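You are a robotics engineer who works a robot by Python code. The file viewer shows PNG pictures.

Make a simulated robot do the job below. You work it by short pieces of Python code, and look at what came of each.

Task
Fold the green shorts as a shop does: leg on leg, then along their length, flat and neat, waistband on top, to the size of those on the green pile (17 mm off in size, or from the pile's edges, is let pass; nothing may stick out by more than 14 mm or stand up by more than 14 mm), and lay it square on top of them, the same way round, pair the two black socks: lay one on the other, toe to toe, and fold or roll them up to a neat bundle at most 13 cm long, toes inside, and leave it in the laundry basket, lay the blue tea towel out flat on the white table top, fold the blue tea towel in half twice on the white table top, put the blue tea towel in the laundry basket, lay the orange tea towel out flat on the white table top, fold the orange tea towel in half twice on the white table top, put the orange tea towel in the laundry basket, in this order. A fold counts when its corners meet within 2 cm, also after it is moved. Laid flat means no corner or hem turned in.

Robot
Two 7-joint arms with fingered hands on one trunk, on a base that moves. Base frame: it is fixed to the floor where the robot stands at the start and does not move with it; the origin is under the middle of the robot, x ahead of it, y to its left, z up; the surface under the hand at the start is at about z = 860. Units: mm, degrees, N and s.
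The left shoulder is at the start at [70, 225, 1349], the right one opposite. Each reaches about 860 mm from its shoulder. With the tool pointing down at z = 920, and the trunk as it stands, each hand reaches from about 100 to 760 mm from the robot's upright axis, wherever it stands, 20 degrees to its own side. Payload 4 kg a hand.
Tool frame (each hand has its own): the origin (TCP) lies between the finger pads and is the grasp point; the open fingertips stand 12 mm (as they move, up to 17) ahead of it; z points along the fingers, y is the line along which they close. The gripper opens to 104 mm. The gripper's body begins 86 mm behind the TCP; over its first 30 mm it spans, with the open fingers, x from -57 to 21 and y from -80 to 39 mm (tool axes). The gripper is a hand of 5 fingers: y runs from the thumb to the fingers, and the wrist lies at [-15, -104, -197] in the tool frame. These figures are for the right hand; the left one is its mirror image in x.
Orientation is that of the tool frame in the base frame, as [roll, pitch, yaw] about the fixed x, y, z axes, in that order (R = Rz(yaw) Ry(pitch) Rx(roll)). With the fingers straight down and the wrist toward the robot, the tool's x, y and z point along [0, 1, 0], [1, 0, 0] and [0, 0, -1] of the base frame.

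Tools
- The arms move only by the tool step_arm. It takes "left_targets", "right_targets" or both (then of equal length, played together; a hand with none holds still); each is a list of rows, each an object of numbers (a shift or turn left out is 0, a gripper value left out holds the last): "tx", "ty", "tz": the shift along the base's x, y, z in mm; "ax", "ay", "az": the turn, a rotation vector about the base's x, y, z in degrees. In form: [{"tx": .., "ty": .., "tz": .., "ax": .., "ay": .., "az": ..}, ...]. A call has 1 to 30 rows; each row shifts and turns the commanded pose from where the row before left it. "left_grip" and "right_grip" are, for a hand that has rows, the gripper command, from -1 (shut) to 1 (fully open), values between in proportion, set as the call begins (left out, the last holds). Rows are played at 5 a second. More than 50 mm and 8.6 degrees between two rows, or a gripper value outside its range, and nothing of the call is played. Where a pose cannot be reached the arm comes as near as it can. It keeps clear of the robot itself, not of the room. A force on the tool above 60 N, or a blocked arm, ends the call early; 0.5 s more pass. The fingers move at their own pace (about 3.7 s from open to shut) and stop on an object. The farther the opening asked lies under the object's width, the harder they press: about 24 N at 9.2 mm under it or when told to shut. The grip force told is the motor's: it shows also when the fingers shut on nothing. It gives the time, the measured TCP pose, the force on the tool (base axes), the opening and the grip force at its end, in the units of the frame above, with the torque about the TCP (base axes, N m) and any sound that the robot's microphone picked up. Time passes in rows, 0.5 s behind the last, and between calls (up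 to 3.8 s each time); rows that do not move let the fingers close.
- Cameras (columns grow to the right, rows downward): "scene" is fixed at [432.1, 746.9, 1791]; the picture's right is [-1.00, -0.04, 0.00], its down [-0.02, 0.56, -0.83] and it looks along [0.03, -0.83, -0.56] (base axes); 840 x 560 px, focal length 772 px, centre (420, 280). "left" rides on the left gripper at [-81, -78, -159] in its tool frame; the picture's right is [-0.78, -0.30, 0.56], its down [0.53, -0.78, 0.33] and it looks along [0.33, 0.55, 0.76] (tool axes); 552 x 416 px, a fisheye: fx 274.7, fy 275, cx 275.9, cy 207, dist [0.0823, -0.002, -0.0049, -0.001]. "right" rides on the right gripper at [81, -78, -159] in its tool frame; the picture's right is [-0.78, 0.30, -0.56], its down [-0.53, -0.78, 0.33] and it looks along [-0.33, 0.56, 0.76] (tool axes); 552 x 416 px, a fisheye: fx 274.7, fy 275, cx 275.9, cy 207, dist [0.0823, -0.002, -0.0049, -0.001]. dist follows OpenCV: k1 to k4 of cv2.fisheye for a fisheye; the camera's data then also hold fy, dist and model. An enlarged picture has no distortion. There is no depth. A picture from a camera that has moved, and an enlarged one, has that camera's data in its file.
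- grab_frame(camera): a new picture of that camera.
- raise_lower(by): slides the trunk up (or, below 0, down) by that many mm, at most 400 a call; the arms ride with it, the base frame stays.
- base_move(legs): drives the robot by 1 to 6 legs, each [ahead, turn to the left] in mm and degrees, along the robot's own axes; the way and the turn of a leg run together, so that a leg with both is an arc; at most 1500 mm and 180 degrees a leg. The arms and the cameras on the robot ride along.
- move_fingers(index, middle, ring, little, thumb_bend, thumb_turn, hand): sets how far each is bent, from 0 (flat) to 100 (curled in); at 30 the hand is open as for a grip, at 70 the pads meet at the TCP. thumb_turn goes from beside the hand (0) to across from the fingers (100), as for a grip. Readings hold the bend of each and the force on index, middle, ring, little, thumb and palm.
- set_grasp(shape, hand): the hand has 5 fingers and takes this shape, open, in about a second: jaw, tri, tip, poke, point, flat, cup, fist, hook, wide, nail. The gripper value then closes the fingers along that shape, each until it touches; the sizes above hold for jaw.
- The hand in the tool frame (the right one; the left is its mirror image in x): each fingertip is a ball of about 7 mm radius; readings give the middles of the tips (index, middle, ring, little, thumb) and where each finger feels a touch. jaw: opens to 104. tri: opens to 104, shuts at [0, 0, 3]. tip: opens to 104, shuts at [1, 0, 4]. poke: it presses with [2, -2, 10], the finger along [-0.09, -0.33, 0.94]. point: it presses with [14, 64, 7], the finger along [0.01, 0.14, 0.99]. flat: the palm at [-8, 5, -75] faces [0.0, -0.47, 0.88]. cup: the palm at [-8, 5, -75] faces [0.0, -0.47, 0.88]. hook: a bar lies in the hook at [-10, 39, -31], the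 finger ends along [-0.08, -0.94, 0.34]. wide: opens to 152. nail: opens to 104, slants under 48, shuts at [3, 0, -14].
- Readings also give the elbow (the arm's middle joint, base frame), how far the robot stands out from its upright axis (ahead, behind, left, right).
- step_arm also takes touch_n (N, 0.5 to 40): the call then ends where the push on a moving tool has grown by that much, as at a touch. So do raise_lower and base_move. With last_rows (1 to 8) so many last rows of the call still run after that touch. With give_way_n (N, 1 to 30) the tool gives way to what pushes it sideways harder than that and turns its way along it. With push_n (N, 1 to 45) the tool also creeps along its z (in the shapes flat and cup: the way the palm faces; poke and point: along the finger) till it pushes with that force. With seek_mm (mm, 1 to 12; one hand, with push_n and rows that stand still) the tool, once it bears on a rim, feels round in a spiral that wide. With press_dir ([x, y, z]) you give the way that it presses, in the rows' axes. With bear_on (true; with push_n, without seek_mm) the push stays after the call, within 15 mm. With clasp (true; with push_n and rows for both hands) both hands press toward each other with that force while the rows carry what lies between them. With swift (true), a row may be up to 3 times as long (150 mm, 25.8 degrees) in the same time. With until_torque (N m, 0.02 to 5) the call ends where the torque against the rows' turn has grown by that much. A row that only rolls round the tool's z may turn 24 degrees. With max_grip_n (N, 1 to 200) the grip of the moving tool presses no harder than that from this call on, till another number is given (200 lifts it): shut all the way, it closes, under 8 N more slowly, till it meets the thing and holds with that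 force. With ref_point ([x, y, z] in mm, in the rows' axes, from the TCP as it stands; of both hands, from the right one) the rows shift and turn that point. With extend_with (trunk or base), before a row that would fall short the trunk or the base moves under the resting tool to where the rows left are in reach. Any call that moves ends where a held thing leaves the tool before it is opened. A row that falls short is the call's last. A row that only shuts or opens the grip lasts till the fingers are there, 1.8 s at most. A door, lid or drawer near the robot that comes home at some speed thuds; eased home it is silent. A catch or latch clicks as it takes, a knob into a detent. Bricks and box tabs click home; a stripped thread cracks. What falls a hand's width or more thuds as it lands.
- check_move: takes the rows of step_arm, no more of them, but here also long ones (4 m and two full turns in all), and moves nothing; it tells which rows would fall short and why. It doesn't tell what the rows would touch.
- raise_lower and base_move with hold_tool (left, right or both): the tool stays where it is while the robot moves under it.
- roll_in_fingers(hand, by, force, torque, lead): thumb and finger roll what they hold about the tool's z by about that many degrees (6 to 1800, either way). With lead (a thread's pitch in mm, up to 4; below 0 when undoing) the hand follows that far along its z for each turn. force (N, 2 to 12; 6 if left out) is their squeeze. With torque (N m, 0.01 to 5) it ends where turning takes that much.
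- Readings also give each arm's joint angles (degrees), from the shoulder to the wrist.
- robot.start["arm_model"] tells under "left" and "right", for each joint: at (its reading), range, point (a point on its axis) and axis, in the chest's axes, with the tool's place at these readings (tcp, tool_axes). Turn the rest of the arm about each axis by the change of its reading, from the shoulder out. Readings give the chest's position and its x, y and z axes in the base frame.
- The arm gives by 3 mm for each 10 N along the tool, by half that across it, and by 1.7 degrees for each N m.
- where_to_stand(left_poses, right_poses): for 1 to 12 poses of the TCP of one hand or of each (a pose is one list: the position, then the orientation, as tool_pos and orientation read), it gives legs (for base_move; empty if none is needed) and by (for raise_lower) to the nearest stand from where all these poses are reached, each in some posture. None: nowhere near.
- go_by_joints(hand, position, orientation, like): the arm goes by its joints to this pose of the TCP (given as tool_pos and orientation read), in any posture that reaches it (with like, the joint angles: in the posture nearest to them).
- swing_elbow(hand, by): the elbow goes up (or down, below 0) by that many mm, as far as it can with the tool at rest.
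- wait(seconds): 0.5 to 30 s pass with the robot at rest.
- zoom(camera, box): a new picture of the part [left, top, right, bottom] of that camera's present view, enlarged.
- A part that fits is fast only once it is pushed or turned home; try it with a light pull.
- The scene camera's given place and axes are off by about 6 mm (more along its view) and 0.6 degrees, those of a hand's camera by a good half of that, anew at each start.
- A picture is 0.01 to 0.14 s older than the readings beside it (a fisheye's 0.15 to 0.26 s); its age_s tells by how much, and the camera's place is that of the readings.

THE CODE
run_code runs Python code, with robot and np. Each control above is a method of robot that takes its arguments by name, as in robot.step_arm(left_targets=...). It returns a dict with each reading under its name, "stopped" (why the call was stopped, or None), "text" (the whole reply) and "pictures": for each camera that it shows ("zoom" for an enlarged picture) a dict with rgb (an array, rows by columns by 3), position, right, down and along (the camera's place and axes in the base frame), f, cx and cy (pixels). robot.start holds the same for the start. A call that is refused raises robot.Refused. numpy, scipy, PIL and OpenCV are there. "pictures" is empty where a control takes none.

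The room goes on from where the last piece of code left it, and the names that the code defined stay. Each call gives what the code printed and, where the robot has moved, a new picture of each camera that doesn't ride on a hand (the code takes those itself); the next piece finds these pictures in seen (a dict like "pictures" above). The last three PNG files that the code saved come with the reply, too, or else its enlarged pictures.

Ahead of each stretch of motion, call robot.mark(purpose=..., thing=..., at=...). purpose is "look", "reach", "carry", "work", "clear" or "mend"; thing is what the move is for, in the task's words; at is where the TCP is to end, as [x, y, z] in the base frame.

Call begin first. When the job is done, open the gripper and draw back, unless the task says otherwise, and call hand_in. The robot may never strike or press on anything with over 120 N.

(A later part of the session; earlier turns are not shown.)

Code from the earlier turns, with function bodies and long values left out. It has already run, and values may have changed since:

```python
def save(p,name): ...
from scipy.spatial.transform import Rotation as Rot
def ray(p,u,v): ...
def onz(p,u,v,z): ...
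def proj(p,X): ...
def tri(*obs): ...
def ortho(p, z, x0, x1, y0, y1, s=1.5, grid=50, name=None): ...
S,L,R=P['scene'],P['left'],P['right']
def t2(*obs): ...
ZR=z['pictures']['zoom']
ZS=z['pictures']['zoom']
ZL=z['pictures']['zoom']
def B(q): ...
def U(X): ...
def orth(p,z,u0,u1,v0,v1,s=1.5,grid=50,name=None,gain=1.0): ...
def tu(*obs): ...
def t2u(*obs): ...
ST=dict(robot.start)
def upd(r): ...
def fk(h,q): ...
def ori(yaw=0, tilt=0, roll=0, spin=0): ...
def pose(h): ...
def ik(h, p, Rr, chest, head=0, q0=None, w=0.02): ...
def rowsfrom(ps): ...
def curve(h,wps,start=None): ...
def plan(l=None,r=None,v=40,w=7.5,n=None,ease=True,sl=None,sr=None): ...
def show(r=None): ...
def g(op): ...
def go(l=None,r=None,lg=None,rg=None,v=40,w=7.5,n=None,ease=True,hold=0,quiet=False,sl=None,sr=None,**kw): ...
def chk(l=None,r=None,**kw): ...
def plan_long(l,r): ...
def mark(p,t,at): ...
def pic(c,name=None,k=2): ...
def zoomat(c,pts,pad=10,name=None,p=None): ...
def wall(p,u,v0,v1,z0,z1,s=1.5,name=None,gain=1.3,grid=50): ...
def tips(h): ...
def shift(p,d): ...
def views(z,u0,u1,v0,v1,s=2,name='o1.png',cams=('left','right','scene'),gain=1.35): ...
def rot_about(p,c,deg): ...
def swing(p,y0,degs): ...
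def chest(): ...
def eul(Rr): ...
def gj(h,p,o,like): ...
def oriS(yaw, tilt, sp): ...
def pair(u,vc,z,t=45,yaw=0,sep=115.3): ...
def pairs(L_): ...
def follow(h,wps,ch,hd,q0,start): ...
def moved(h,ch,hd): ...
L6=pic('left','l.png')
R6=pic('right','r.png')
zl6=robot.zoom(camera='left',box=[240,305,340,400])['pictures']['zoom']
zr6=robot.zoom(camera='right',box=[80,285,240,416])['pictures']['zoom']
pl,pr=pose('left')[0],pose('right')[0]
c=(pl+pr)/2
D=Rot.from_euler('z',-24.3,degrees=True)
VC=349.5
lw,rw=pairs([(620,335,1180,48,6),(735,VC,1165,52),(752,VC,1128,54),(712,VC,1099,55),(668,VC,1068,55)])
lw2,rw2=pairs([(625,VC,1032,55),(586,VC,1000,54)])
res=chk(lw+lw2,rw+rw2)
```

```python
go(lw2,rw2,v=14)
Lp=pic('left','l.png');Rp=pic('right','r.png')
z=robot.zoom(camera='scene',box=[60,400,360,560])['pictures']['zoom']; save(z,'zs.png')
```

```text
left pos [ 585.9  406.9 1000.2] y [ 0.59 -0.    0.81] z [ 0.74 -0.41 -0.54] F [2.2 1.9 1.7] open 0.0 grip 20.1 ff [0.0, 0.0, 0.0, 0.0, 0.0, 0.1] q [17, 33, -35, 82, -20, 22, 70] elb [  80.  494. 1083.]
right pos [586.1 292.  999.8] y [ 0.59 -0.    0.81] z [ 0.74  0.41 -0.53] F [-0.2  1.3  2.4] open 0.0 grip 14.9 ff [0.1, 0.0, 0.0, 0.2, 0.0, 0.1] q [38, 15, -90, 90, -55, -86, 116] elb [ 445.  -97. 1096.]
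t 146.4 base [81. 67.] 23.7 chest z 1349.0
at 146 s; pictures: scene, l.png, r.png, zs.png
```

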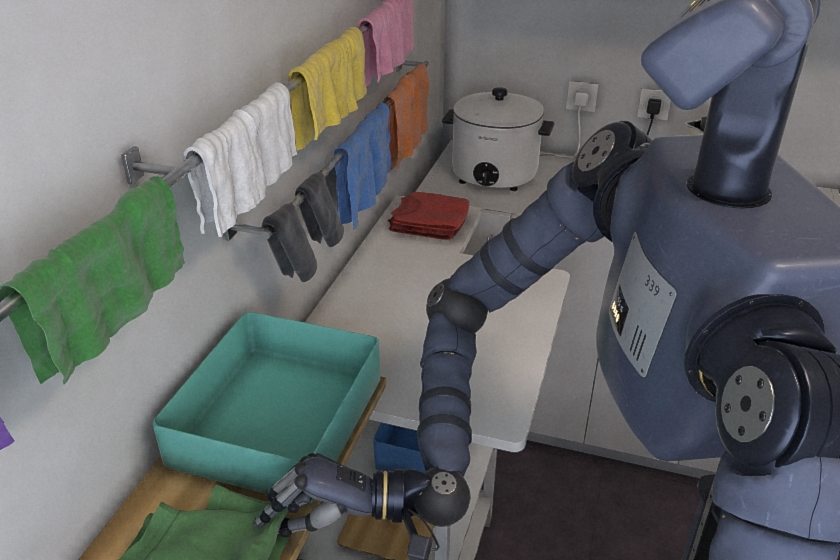

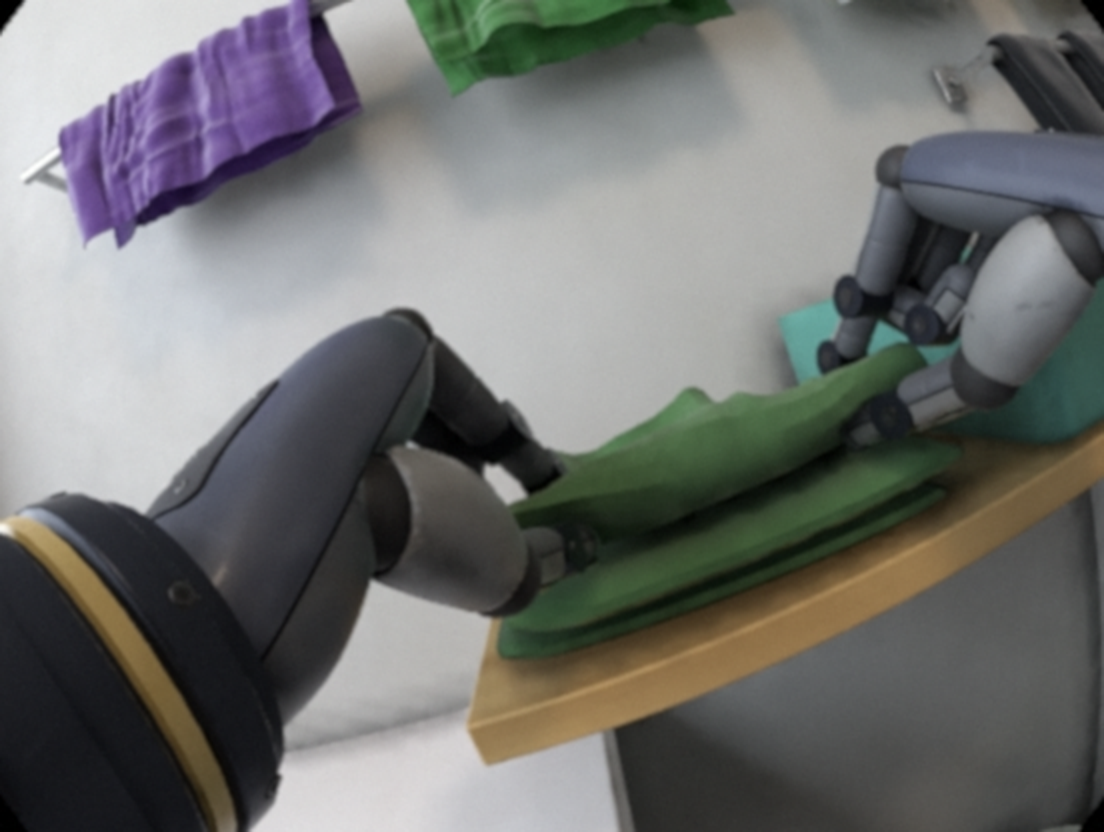

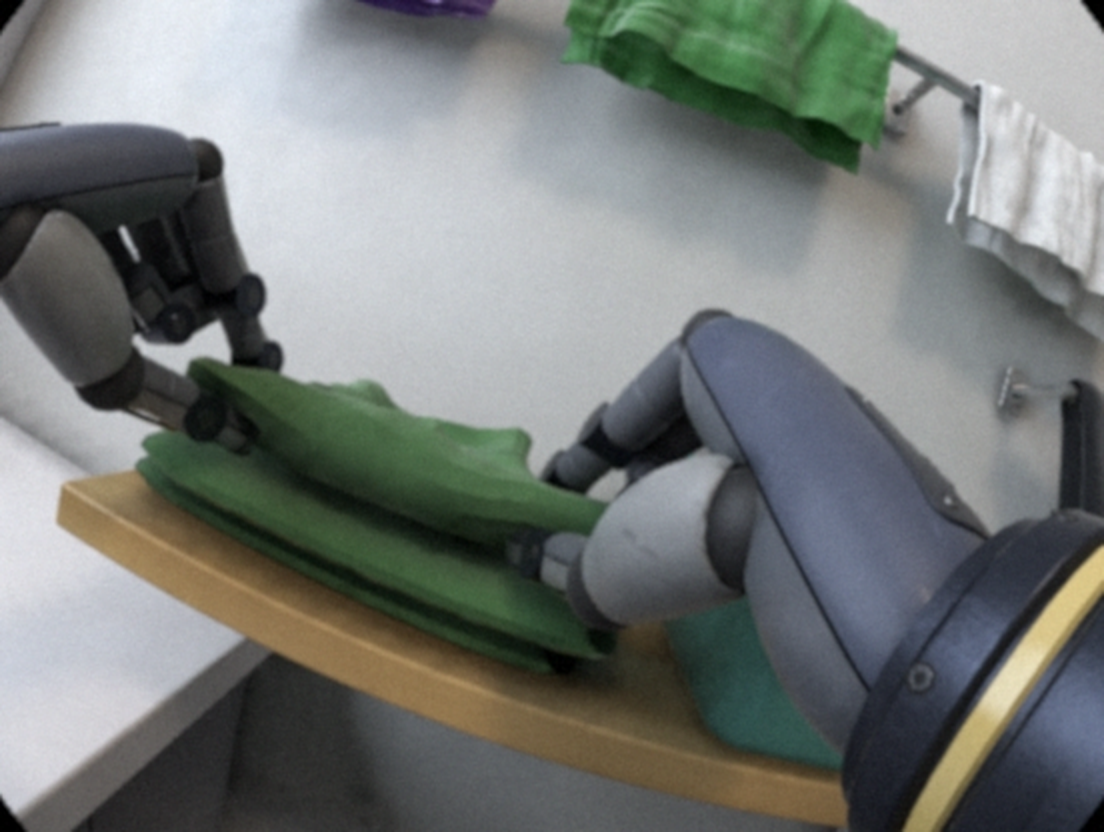

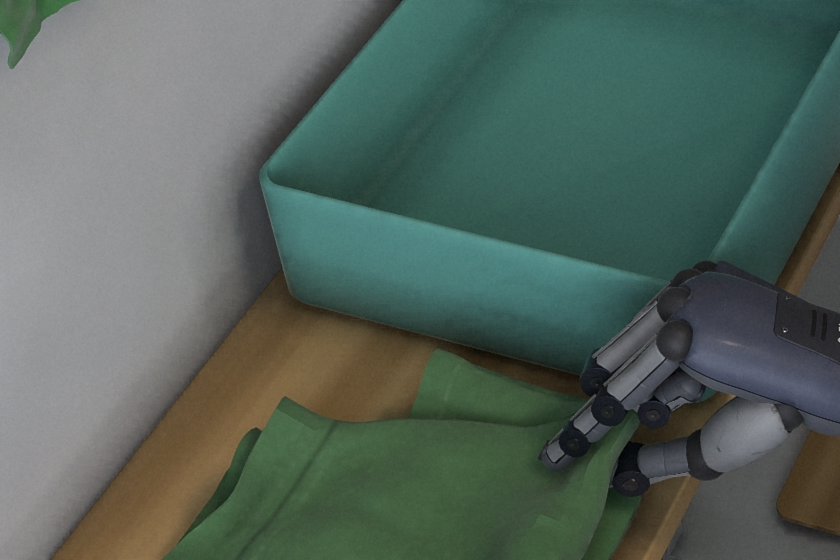

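```python
for n,a,b in[('top fold L',(503,622),(143,440)),('top fold R',(962,455),(612,650)),('low L',(500,652),(136,466)),('low R',(946,493),(555,668)),('shelf corner',(469,724),(62,486)),('waist fin',(692,387),(522,430))]:
    print(n,t2u((Lp,*a),(Rp,*b)))
ZSp=z
for zz_ in (980,990,1000):
    print(zz_,'my hem R',U(onz(ZSp,437,349,zz_)).round(),'my waist R',U(onz(ZSp,284,397,zz_+15)).round(),'lower waist',U(onz(ZSp,252,428,zz_)).round())
print('pile hem R',U(onz(ZS,430,314,970)).round(),'pile waist R',U(onz(ZS,173,418,977)).round(),'pile fold R',U(onz(ZS,770,410,974)).round())
o,d=ray(Rp,190/2,366/2); o=U(o);d=U(d)
for u in(560,565,570): print('my L corner',(o+d*(u-o[0])/d[0]).round())
o,d=ray(Lp,922/2,350/2); o=U(o);d=U(d)
for u in(560,565,570): print('my R corner',(o+d*(u-o[0])/d[0]).round())
```

```text
top fold L (array([558.9, 433.6, 977. ]), [2.0, 2.0])
top fold R (array([575.3, 253.7, 963.5]), [0.9, 0.9])
low L (array([567.1, 440.5, 963.5]), [2.4, 2.4])
low R (array([566.9, 271.4, 955.4]), [0.3, 0.3])
shelf corner (array([543.4, 452.7, 953.9]), [2.8, 2.8])
waist fin (array([ 705.2,  315.6, 1014.6]), [0.5, 0.5])
980 my hem R [699. 240. 980.] my waist R [742. 298. 995.] lower waist [756. 309. 980.]
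990 my hem R [693. 248. 990.] my waist R [ 736.  305. 1005.] lower waist [749. 315. 990.]
1000 my hem R [ 687.  255. 1000.] my waist R [ 729.  312. 1015.] lower waist [ 743.  322. 1000.]
pile hem R [694. 260. 970.] pile waist R [744. 324. 977.] pile fold R [573. 264. 974.]
my L corner [ 560.  424. 1006.]
my L corner [ 565.  427. 1005.]
my L corner [ 570.  431. 1004.]
my R corner [ 560.  271. 1010.]
my R corner [ 565.  267. 1009.]
my R corner [ 570.  263. 1008.]
at 146 s; pictures: none, as the robot has not moved
```

```python
lw,rw=pairs([(583,VC+7,998,54,2.5)])
go(lw,rw,n=3,quiet=True)
mark('clear','green shorts',[520,414,1040])
lw,rw=pairs([(587,VC+7,1005,56,2.5)])
go(lw,rw,lg=g(20),rg=g(20),n=4,ease=False,quiet=True)
lw,rw=pairs([(562,VC+7,1007,56,2.5),(535,VC+7,1012,54,2.5)])
go(lw,rw,v=14)
Lp=pic('left','l.png');Rp=pic('right','r.png')
ZSp=robot.zoom(camera='scene',box=[60,400,360,560])['pictures']['zoom']; save(ZSp,'zs.png')
```

```text
left pos [ 532.9  413.3 1012.2] y [0.59 0.03 0.81] z [ 0.76 -0.38 -0.54] F [2.2 3.4 1.1] open 21.1 grip 0.1 ff [0.0, 0.0, 0.0, 0.0, 0.1, 0.1] q [7, 38, -29, 94, -18, 18, 68] elb [  21.  497. 1086.]
right pos [ 537.6  298.  1012.2] y [0.59 0.03 0.81] z [ 0.72  0.43 -0.54] F [-0.6  2.2  1.3] open 17.8 grip 1.2 ff [0.0, 0.1, 0.0, 0.0, 0.0, 0.0] q [37, 14, -93, 96, -56, -90, 112] elb [ 439.  -92. 1090.]
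t 150.5 base [81. 67.] 23.7 chest z 1348.9
at 151 s; pictures: scene, l.png, r.png, zs.png
```

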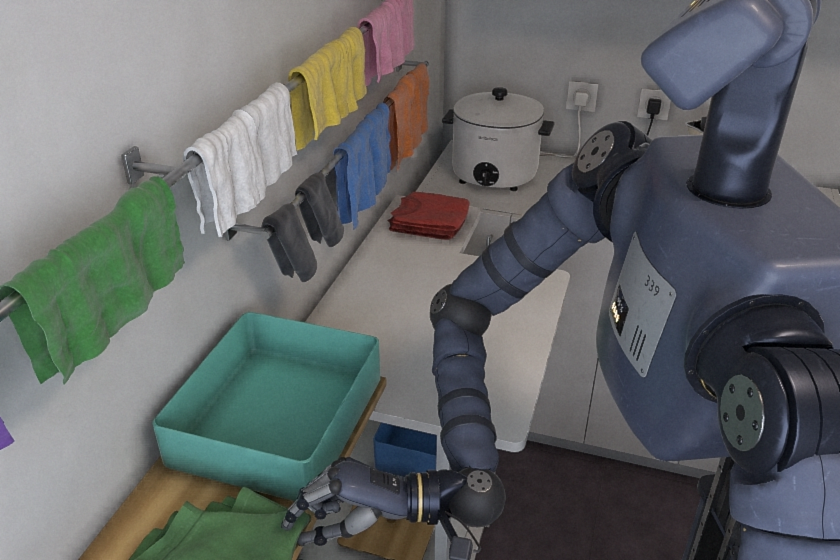

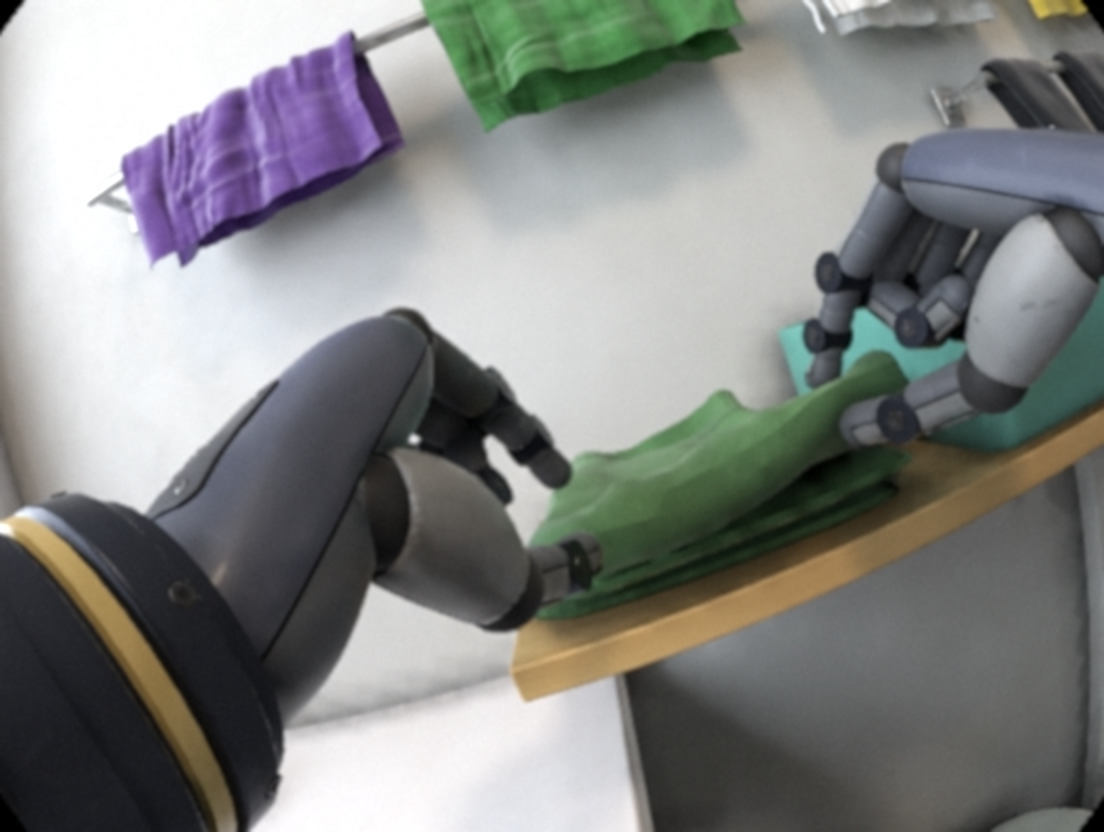

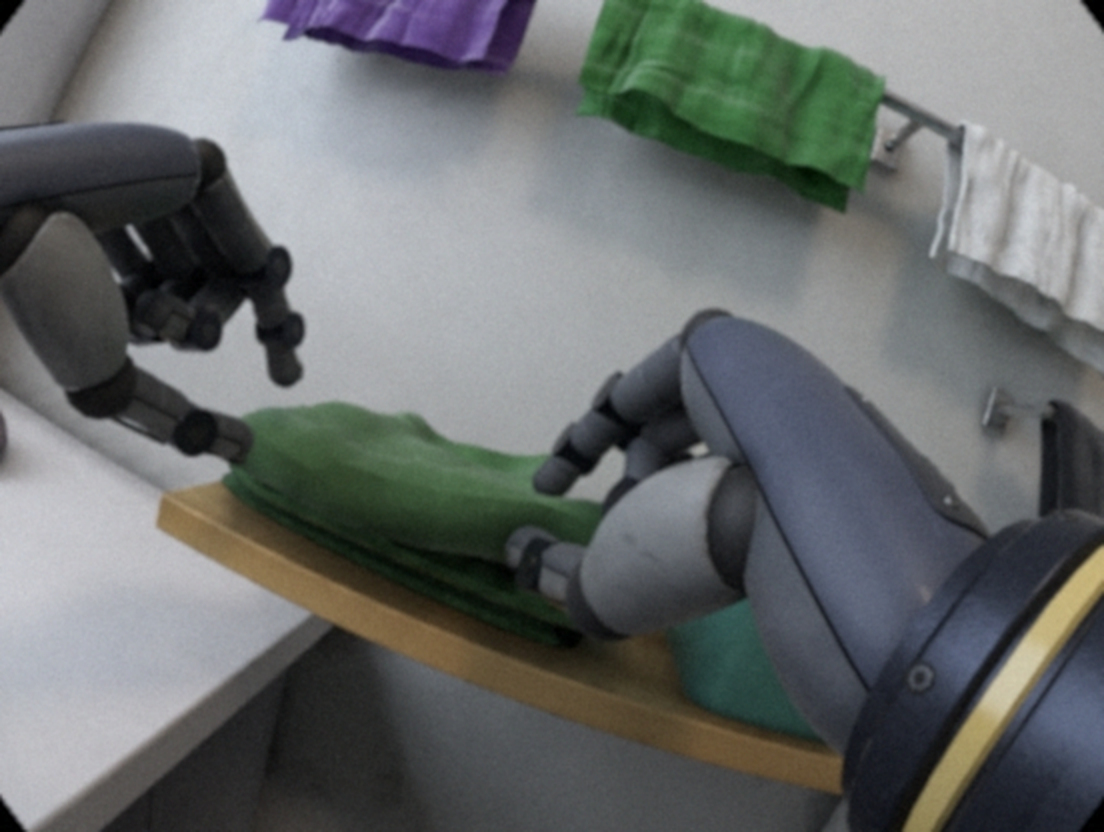

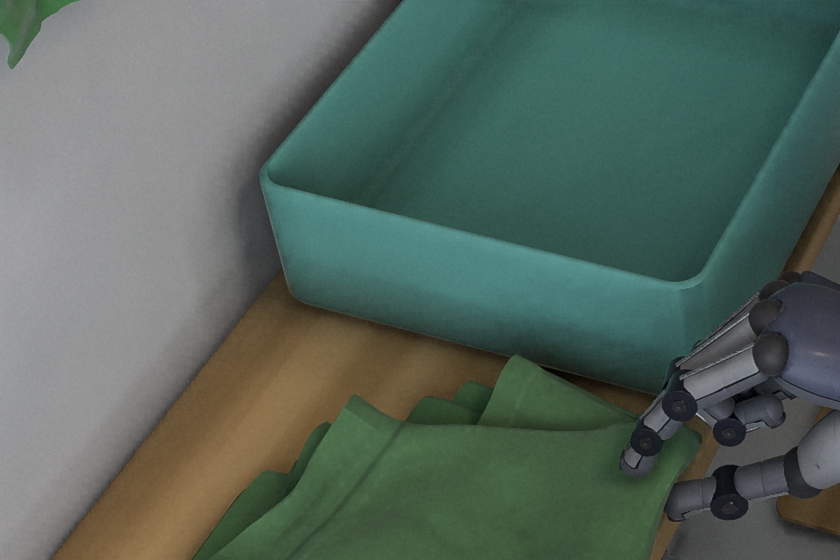

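```python
za=robot.zoom(camera='left',box=[240,170,470,340])['pictures']['zoom']; save(za,'z1.png')
zb=robot.zoom(camera='right',box=[80,170,330,340])['pictures']['zoom']; save(zb,'z2.png')
print(tips('left'),tips('right'))
for zz_ in (990,):
    print(zz_,'my hem R',U(onz(ZSp,515,355,zz_)).round(),'my waist R',U(onz(ZSp,356,394,zz_+25)).round(),'lower waist',U(onz(ZSp,325,422,zz_)).round(),'fold R',U(onz(ZSp,702,437,1010)).round())
```

```text
[[ 546.4  412.7 1024.2]
 [ 496.9  438.7 1032.6]
 [ 494.   456.6 1029.5]
 [ 491.5  469.2 1029.6]
 [ 525.   411.6  997. ]] [[ 547.3  300.4 1021.2]
 [ 499.4  266.4 1036.6]
 [ 497.7  247.8 1033.3]
 [ 498.1  235.4 1034.6]
 [ 531.7  298.5 1001.2]]
990 my hem R [656. 240. 990.] my waist R [ 699.  300. 1015.] lower waist [720. 302. 990.] fold R [ 542.  271. 1010.]
at 151 s; pictures: z1.png, z2.png
```

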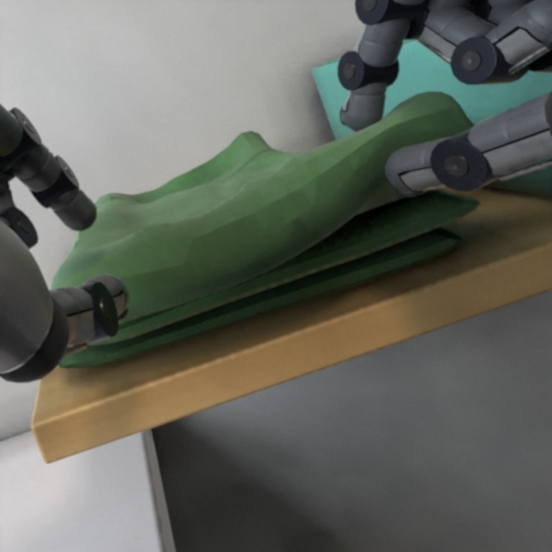

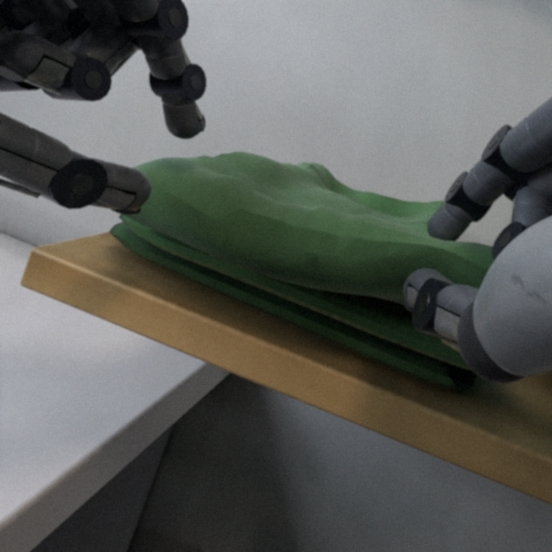

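```python
print(tu((za,54,282),(zb,124,190)),tu((za,62,363),(zb,112,231)))
# lower silhouette of my fold against the pile, from both cameras
for zz_ in (978,984):
    print(zz_,[U(onz(za,u,v,zz_)).round()[:2].tolist() for u,v in[(130,320),(200,293),(280,262)]],[U(onz(zb,u,v,zz_)).round()[:2].tolist() for u,v in[(135,220),(200,254),(270,281)]])
print([U(onz(ZSp,u,v,1000)).round()[:2].tolist() for u,v in[(668,520),(650,558)]])
```

```text
(array([542.2, 426.1, 996.8]), [7.0, 7.0]) (array([565.1, 439.4, 964.1]), [1.3, 1.3])
978 [[551.0, 406.0], [553.0, 377.0], [556.0, 344.0]] [[547.0, 421.0], [539.0, 386.0], [540.0, 357.0]]
984 [[534.0, 405.0], [536.0, 379.0], [539.0, 348.0]] [[531.0, 411.0], [524.0, 379.0], [525.0, 352.0]]
[[542.0, 309.0], [541.0, 329.0]]
at 151 s; pictures: none, as the robot has not moved
```

```python
mark('mend','green shorts',[564,404,999])
oL5=oriS(-2,55,-24); oR5=oriS(-2,55,24)
go([([535,408,1003],oL5)],[([535,295,1003],oR5)],lg=g(58),rg=g(58),n=6,ease=False,quiet=True)
go([([557,404,1000],oL5)],[([548,292,998],oR5)],n=3,quiet=True)
go([([564,404,999],oL5)],[([555,292,995],oR5)],n=10,ease=False,lg=-1,rg=-1,max_grip_n=20)
print(tips('left'),tips('right'))
Lp=pic('left','l.png');Rp=pic('right','r.png')
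ZSp=robot.zoom(camera='scene',box=[60,400,360,560])['pictures']['zoom']; save(ZSp,'zs.png')
```

```text
left pos [563.8 404.5 998.9] y [ 0.57 -0.02  0.82] z [ 0.73 -0.43 -0.53] F [-0.9  0.9 -0.6] open 0.0 grip 20.1 ff [0.0, 0.0, 0.0, 0.0, 0.0, 0.0] q [15, 34, -34, 84, -19, 25, 68] elb [  63.  497. 1084.]
right pos [553.9 292.4 995.1] y [ 0.57 -0.02  0.82] z [ 0.76  0.38 -0.52] F [-2.1  3.8  4. ] open 0.0 grip 20.2 ff [0.0, 0.1, 0.0, 0.0, 0.1, 0.0] q [36, 13, -92, 90, -58, -91, 115] elb [ 428.  -86. 1084.]
t 158.5 base [81. 67.] 23.7 chest z 1348.9
[[ 570.5  400.9 1002. ]
 [ 521.8  436.6 1025.7]
 [ 522.3  454.2 1023.8]
 [ 523.7  468.8 1023.3]
 [ 561.   405.5  987.8]] [[ 559.9  296.1  997.8]
 [ 510.3  263.2 1022.5]
 [ 509.3  244.8 1020. ]
 [ 508.3  232.  1017.8]
 [ 548.4  295.2  983.3]]
at 159 s; pictures: scene, l.png, r.png, zs.png
```

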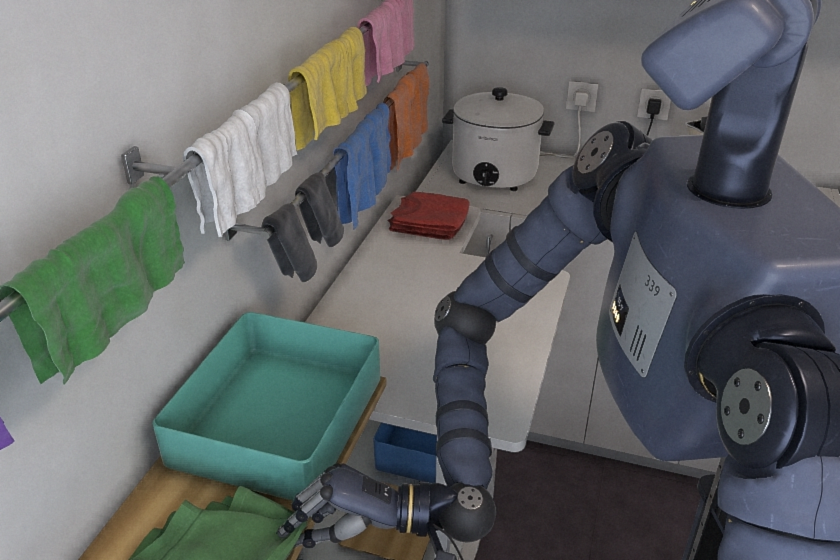

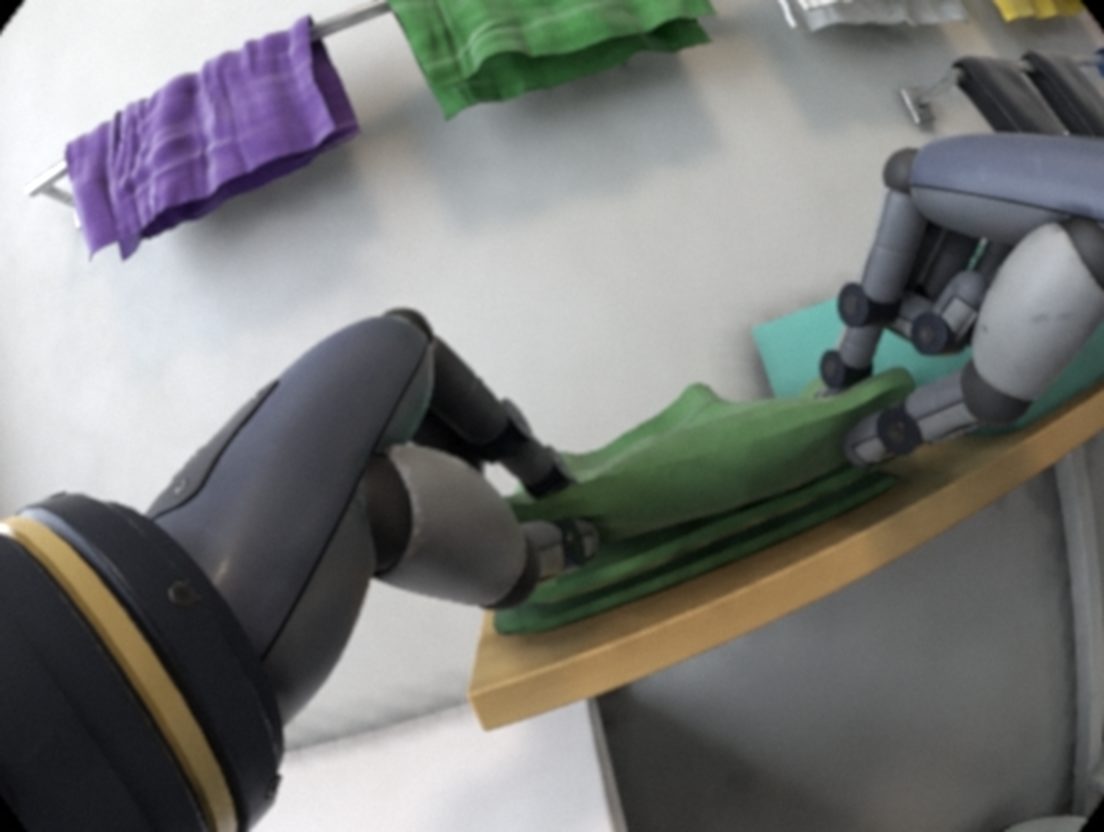

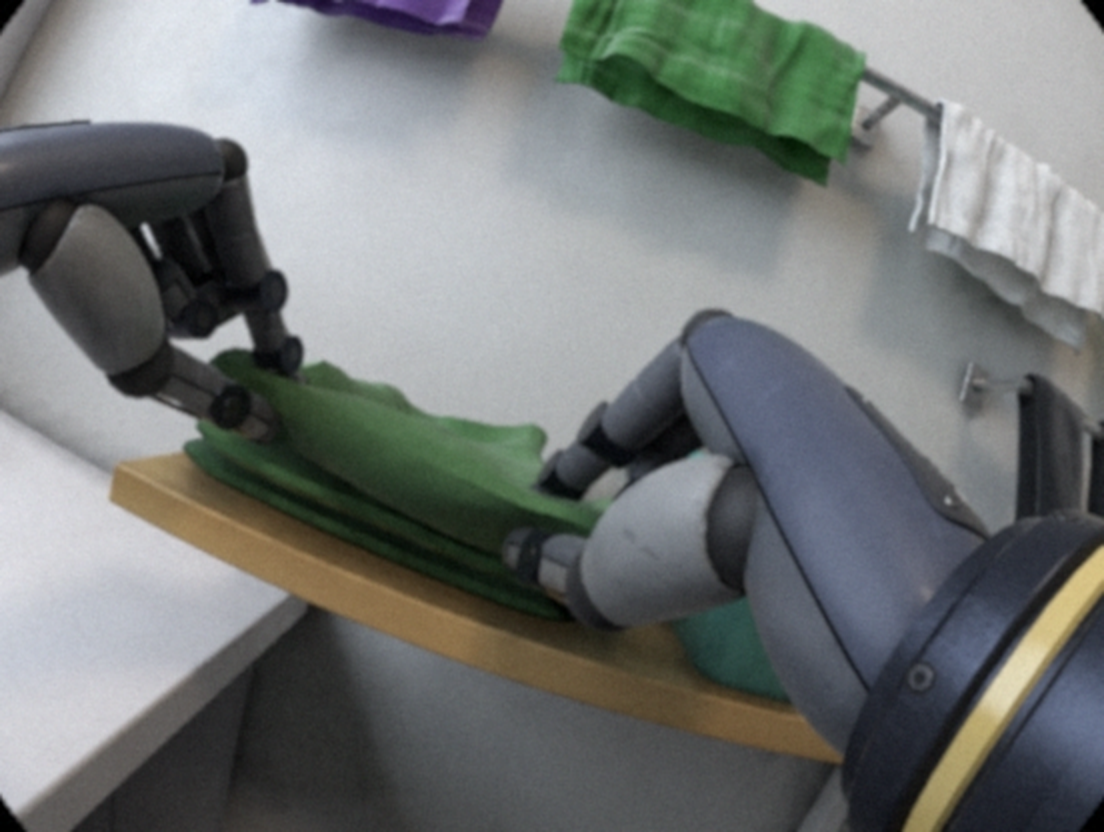

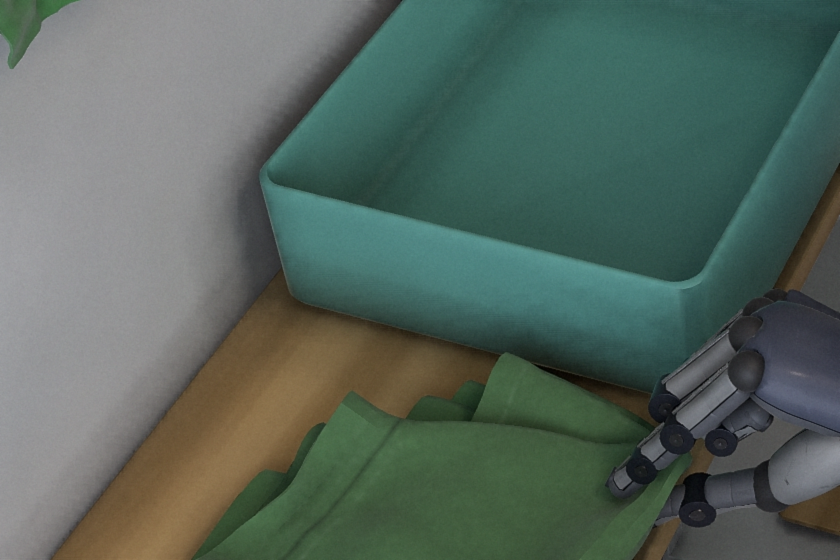

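```python
VC=355.; SEP=112.6
def pairs(L_,sep=None): 
    x=[pair(*(list(a)+[0]*(5-len(a))),sep=sep or SEP) for a in L_]; return [a for a,b in x],[b for a,b in x]
lw,rw=pairs([(585,350,1055,55,-3),(650,352,1140,53,0),(730,VC+3,1160,53,2),(752,VC+4,1128,54,2),(712,VC+3,1099,55,2),(668,VC+2,1068,55,2),(625,VC+1,1032,55,2),(585,VC,999,54,2)])
res=chk(lw,rw)
if 'every row' in res['text']:
    mark('carry','green shorts',[583,411,999])
    go(lw[:3],rw[:3],v=24,quiet=True); go(lw[3:],rw[3:],v=16)
    Lp=pic('left','l.png');Rp=pic('right','r.png')
    ZSp=robot.zoom(camera='scene',box=[60,400,360,560])['pictures']['zoom']; save(ZSp,'zs.png')
```

```text
every row is in reach
left fingertips at the last pose, as now bent (base frame): [[678.0, 235.0, 1002.0], [639.0, 280.0, 1026.0], [643.0, 298.0, 1025.0], [645.0, 311.0, 1024.0], [669.0, 240.0, 988.0]]
right fingertips at the last pose, as now bent (base frame): [[653.0, 133.0, 1001.0], [598.0, 110.0, 1027.0], [594.0, 93.0, 1024.0], [590.0, 80.0, 1023.0], [641.0, 134.0, 987.0]]
left pos [583.  412.  998.8] y [0.59 0.02 0.81] z [ 0.75 -0.38 -0.54] F [1.7 0.6 0.6] open 0.0 grip 20.3 ff [0.1, 0.0, 0.0, 0.1, 0.0, 0.0] q [16, 32, -33, 84, -19, 20, 68] elb [  73.  489. 1079.]
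right pos [586.9 299.9 999. ] y [0.58 0.03 0.81] z [ 0.73  0.43 -0.53] F [-0.6  2.3  2.3] open 0.0 grip 19.8 ff [0.0, 0.0, 0.0, 0.1, 0.0, 0.0] q [37, 15, -88, 90, -57, -82, 116] elb [ 441.  -98. 1093.]
t 165.6 base [81. 67.] 23.7 chest z 1349.3
at 167 s; pictures: scene, l.png, r.png, zs.png
```

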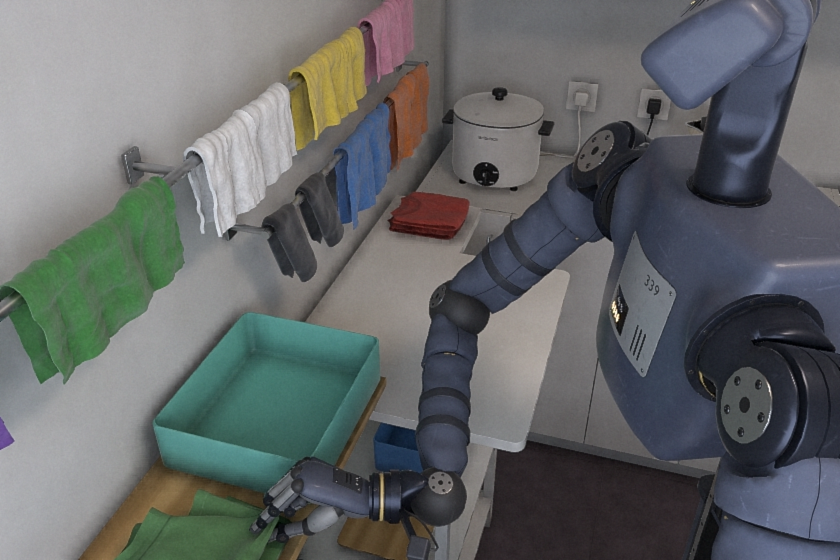

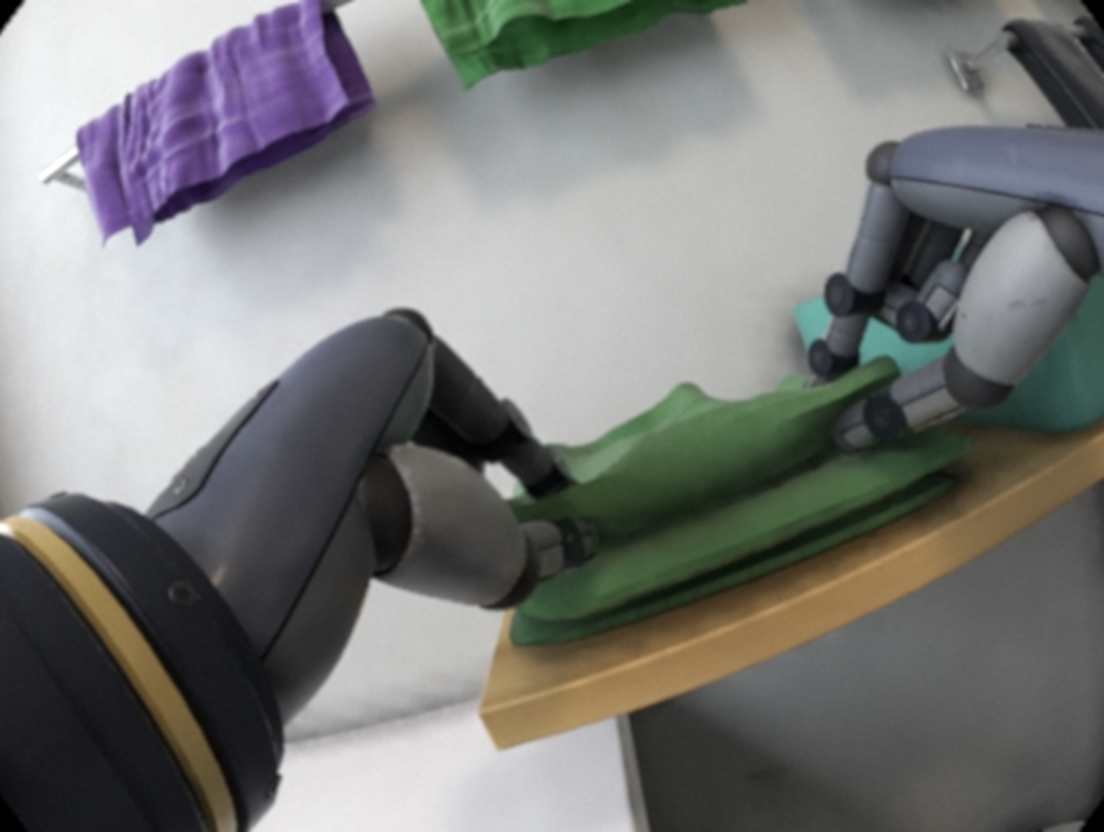

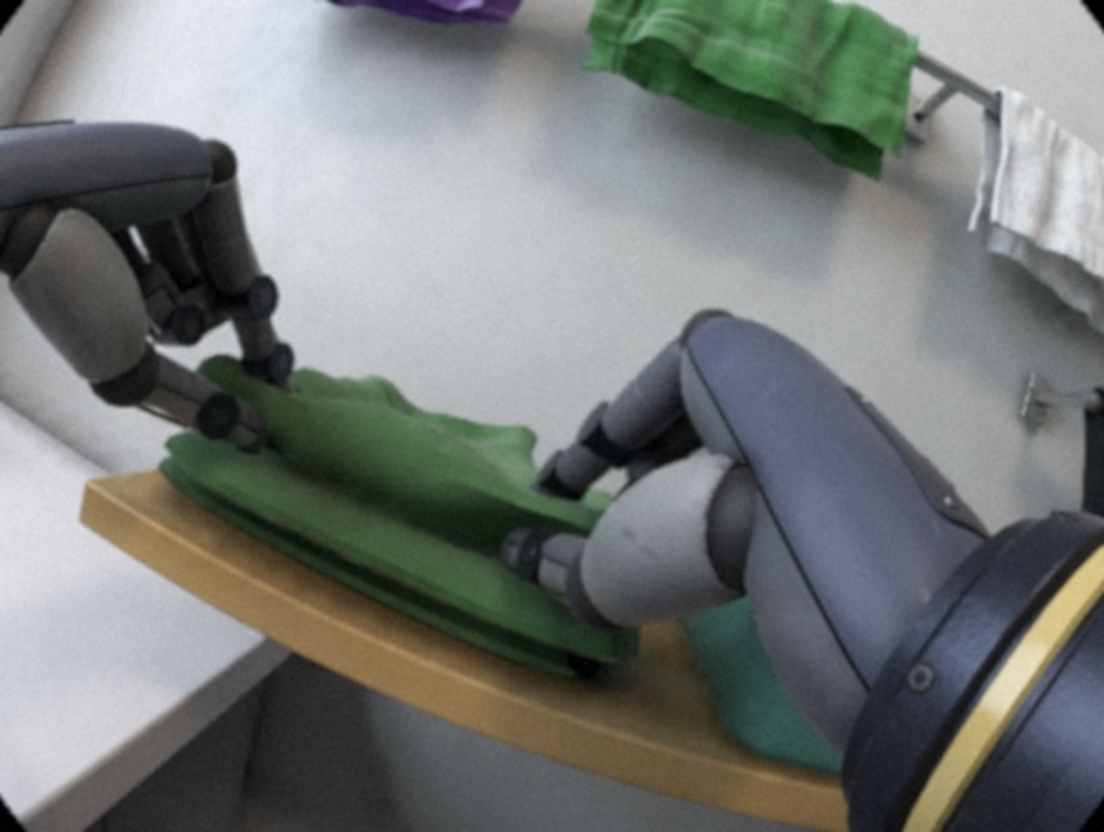

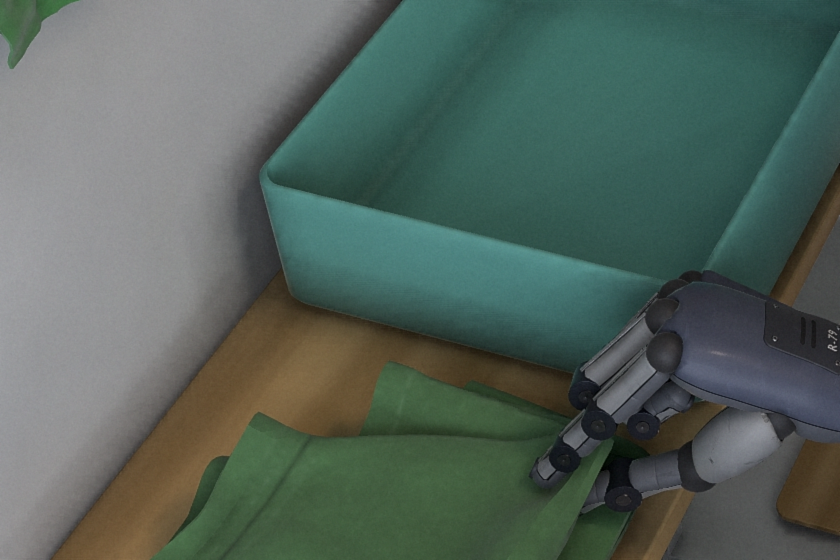

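```python
print('my hem R',U(onz(ZSp,390,362,988)).round(),'my waist R',U(onz(ZSp,260,413,1014)).round(),'lower waist',U(onz(ZSp,218,457,988)).round(),U(onz(ZSp,178,530,984)).round(),'top waist edge',U(onz(ZSp,155,558,1000)).round(),'fold R',U(onz(ZSp,612,442,1008)).round())
print('fin',t2u((Lp,685,382),(Rp,526,427)))
o,d=ray(Rp,199/2,365/2); o=U(o);d=U(d)
for u in(560,565,570,575): print('my L corner',(o+d*(u-o[0])/d[0]).round())
o,d=ray(Lp,897/2,362/2); o=U(o);d=U(d)
for u in(560,565,570,575): print('my R corner',(o+d*(u-o[0])/d[0]).round())
print([U(onz(ZS,u,v,977)).round() for u,v in[(173,418),(72,558)]],[U(onz(ZS,u,v,972)).round() for u,v in[(770,410),(712,558)]])
```

```text
my hem R [711. 260. 988.] my waist R [ 735.  322. 1014.] lower waist [756. 333. 988.] [752. 369. 984.] top waist edge [ 742.  394. 1000.] fold R [ 580.  284. 1008.]
fin (array([ 710.6,  326.9, 1016.4]), [0.1, 0.1])
my L corner [ 560.  430. 1005.]
my L corner [ 565.  434. 1004.]
my L corner [ 570.  438. 1003.]
my L corner [ 575.  442. 1002.]
my R corner [ 560.  288. 1008.]
my R corner [ 565.  285. 1007.]
my R corner [ 570.  281. 1006.]
my R corner [ 575.  278. 1005.]
[array([744., 324., 977.]), array([743., 377., 977.])] [array([574., 262., 972.]), array([567., 316., 972.])]
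at 167 s; pictures: none, as the robot has not moved
```

```python
lw,rw=pairs([(581,VC,998,54,1.5)])
go(lw,rw,n=2,quiet=True)
mark('clear','green shorts',[560,412,1030])
p,o=pose('left')
go([(p+o[:,1]*24,o)],None,lg=g(50),n=9,ease=False,quiet=True)
p2=p+o[:,1]*24
go([(p2+[-22,0,-1],o),(p2+[-42,0,-4],o),(p2+[-55,0,15],o)],None,v=16)
Lp=pic('left','l.png');Rp=pic('right','r.png')
ZSp=robot.zoom(camera='scene',box=[60,400,360,560])['pictures']['zoom']; save(ZSp,'zs.png')
```

```text
left pos [ 538.7  411.2 1032. ] y [0.59 0.02 0.81] z [ 0.75 -0.38 -0.54] F [ 0.7  1.9 -1.3] open 51.0 grip 0.1 ff [0.1, 0.0, 0.1, 0.0, 0.0, 0.0] q [9, 40, -31, 97, -17, 16, 69] elb [  26.  511. 1096.]
right pos [582.4 298.5 998.3] y [0.59 0.02 0.81] z [ 0.73  0.43 -0.54] F [-0.1  2.3  2.5] open 0.0 grip 20.4 ff [0.0, 0.0, 0.1, 0.0, 0.1, 0.0] q [37, 15, -88, 90, -57, -83, 115] elb [ 438.  -97. 1090.]
t 172.4 base [81. 67.] 23.7 chest z 1349.3
at 172 s; pictures: scene, l.png, r.png, zs.png
```

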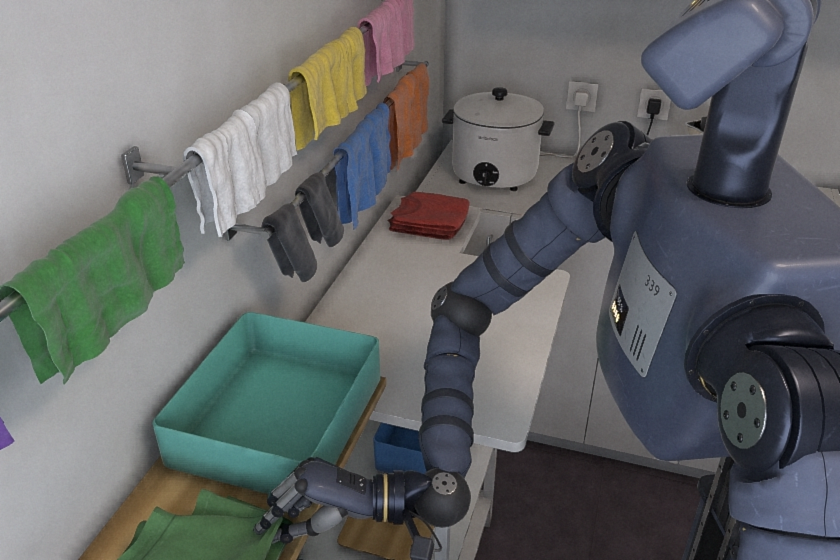

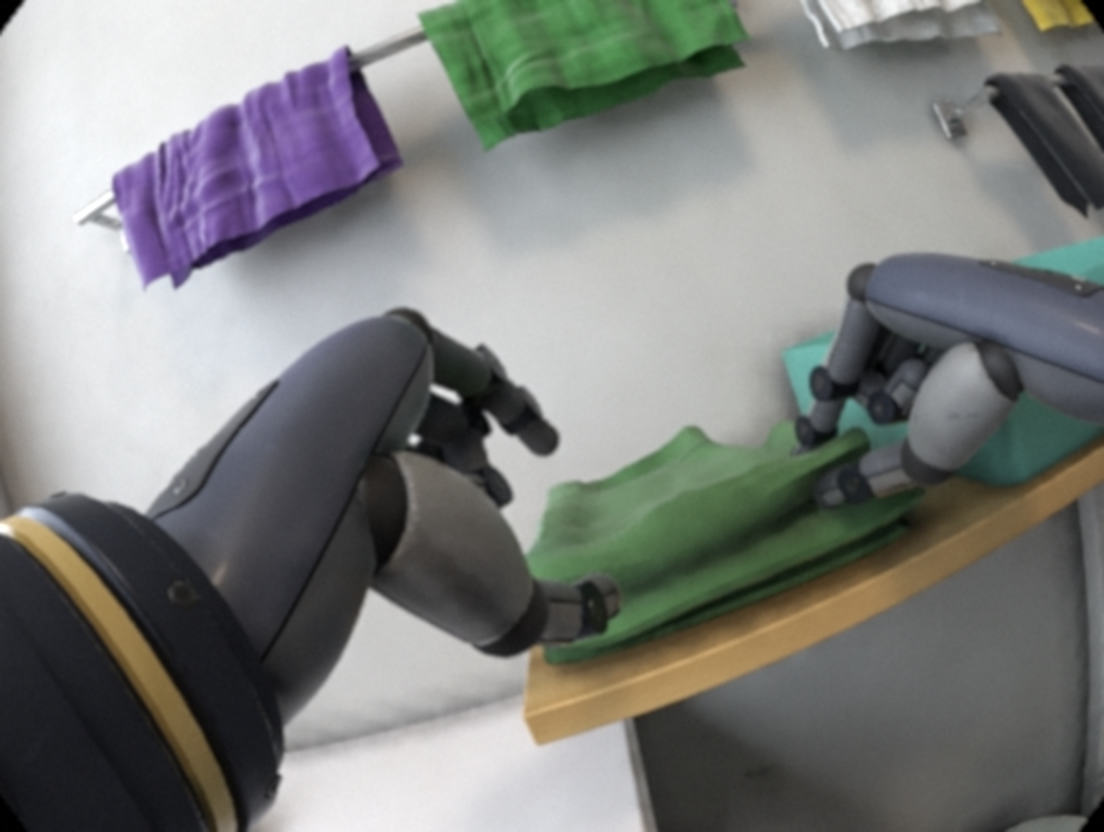

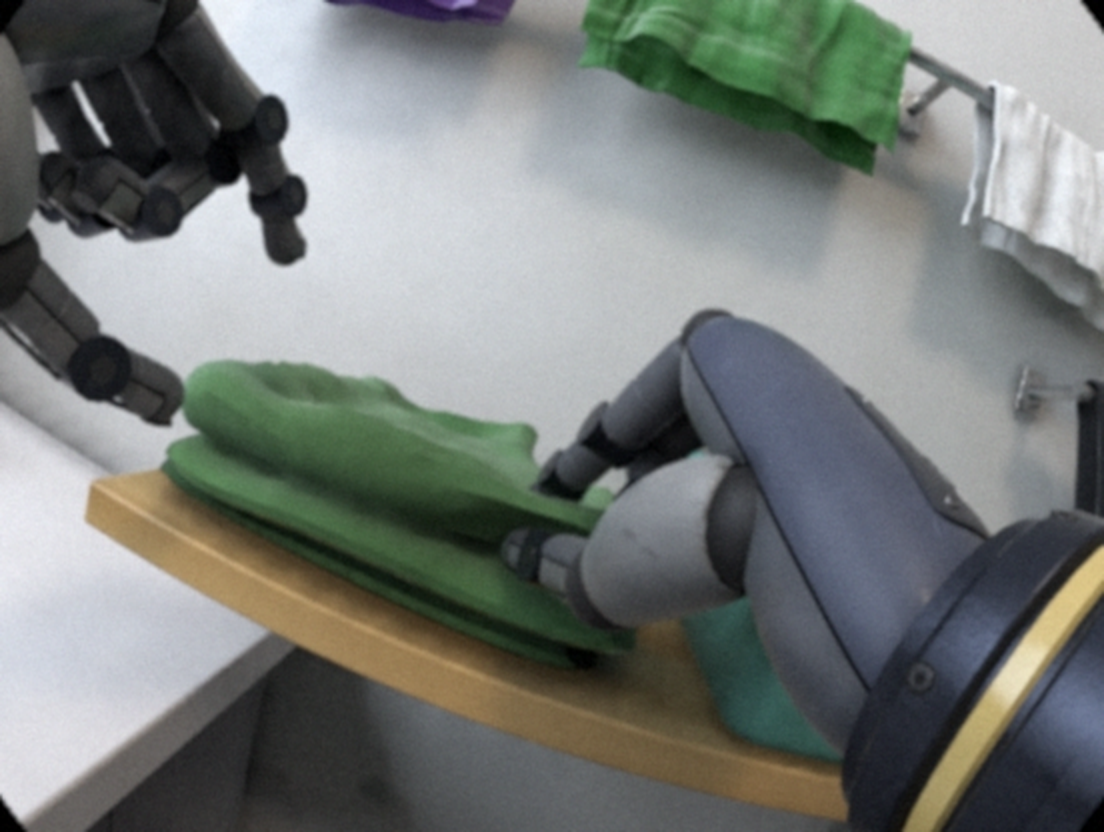

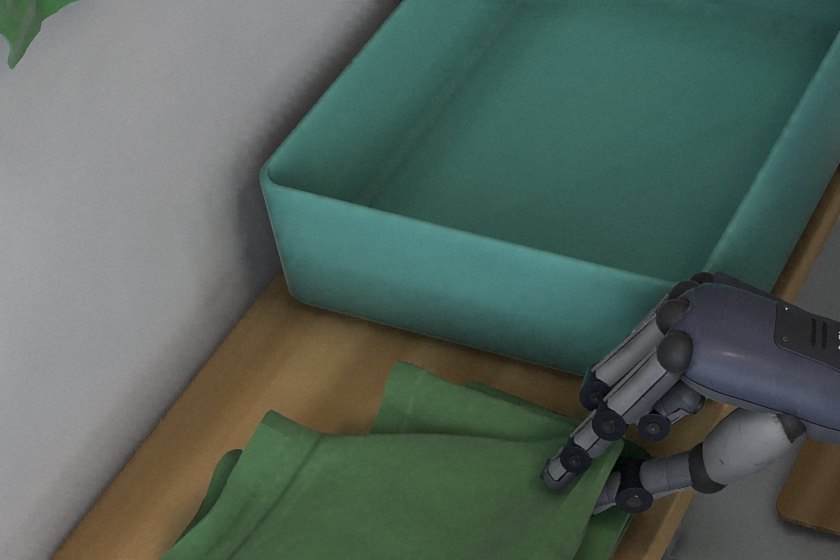

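```python
mark('work','green shorts',[650,415,925])
r=upd(robot.set_grasp(shape='flat',hand='left'))
oF=ori(-15,28)
wp=[([600,415,1000],oriS(-10,38,-10)),([652,415,975],oF)]
res=chk(wp+[[652,415,915]],None)
if 'every row' in res['text']:
    go(wp,None,v=25)
    print(ST['left_fingertips'],tips('left'),ST['left_bend'])
    Lp=pic('left','l.png');Rp=pic('right','r.png')
```

```text
every row is in reach
left fingertips at the last pose, as now bent (base frame): [[797.0, 179.0, 979.0], [815.0, 194.0, 973.0], [819.0, 218.0, 975.0], [808.0, 251.0, 973.0], [737.0, 173.0, 981.0]]
left pos [652.4 415.2 974.5] y [ 0.85 -0.23  0.47] z [ 0.45 -0.12 -0.88] F [0.5 1.7 0.4] open 96.0 grip 0.1 ff [0.0, 0.1, 0.1, 0.1, 0.0, 0.0] q [66, 37, -97, 78, -8, -6, 85] elb [ 211.  566. 1234.]
right pos [582.4 298.4 998.3] y [0.59 0.01 0.81] z [ 0.73  0.43 -0.54] F [-0.1  2.3  2.5] open 0.0 grip 20.0 ff [0.0, 0.1, 0.1, 0.1, 0.1, 0.0] q [37, 15, -88, 90, -57, -83, 115] elb [ 438.  -97. 1090.]
t 175.2 base [81. 67.] 23.7 chest z 1349.3
[[-12.7, 96.2, -24.7], [10.6, 106.0, -19.6], [32.6, 96.1, -24.3], [54.8, 76.5, -37.1], [-41.1, 56.0, -47.1]] [[ 720.1  383.8 1041.2]
 [ 736.8  403.4 1041.3]
 [ 732.   427.5 1040.8]
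 [ 715.4  455.  1042.9]
 [ 668.2  368.5 1042.4]] [0.0, 0.0, 0.0, 0.0, 70.0, 0.0]
at 175 s; pictures: scene, l.png, r.png
```

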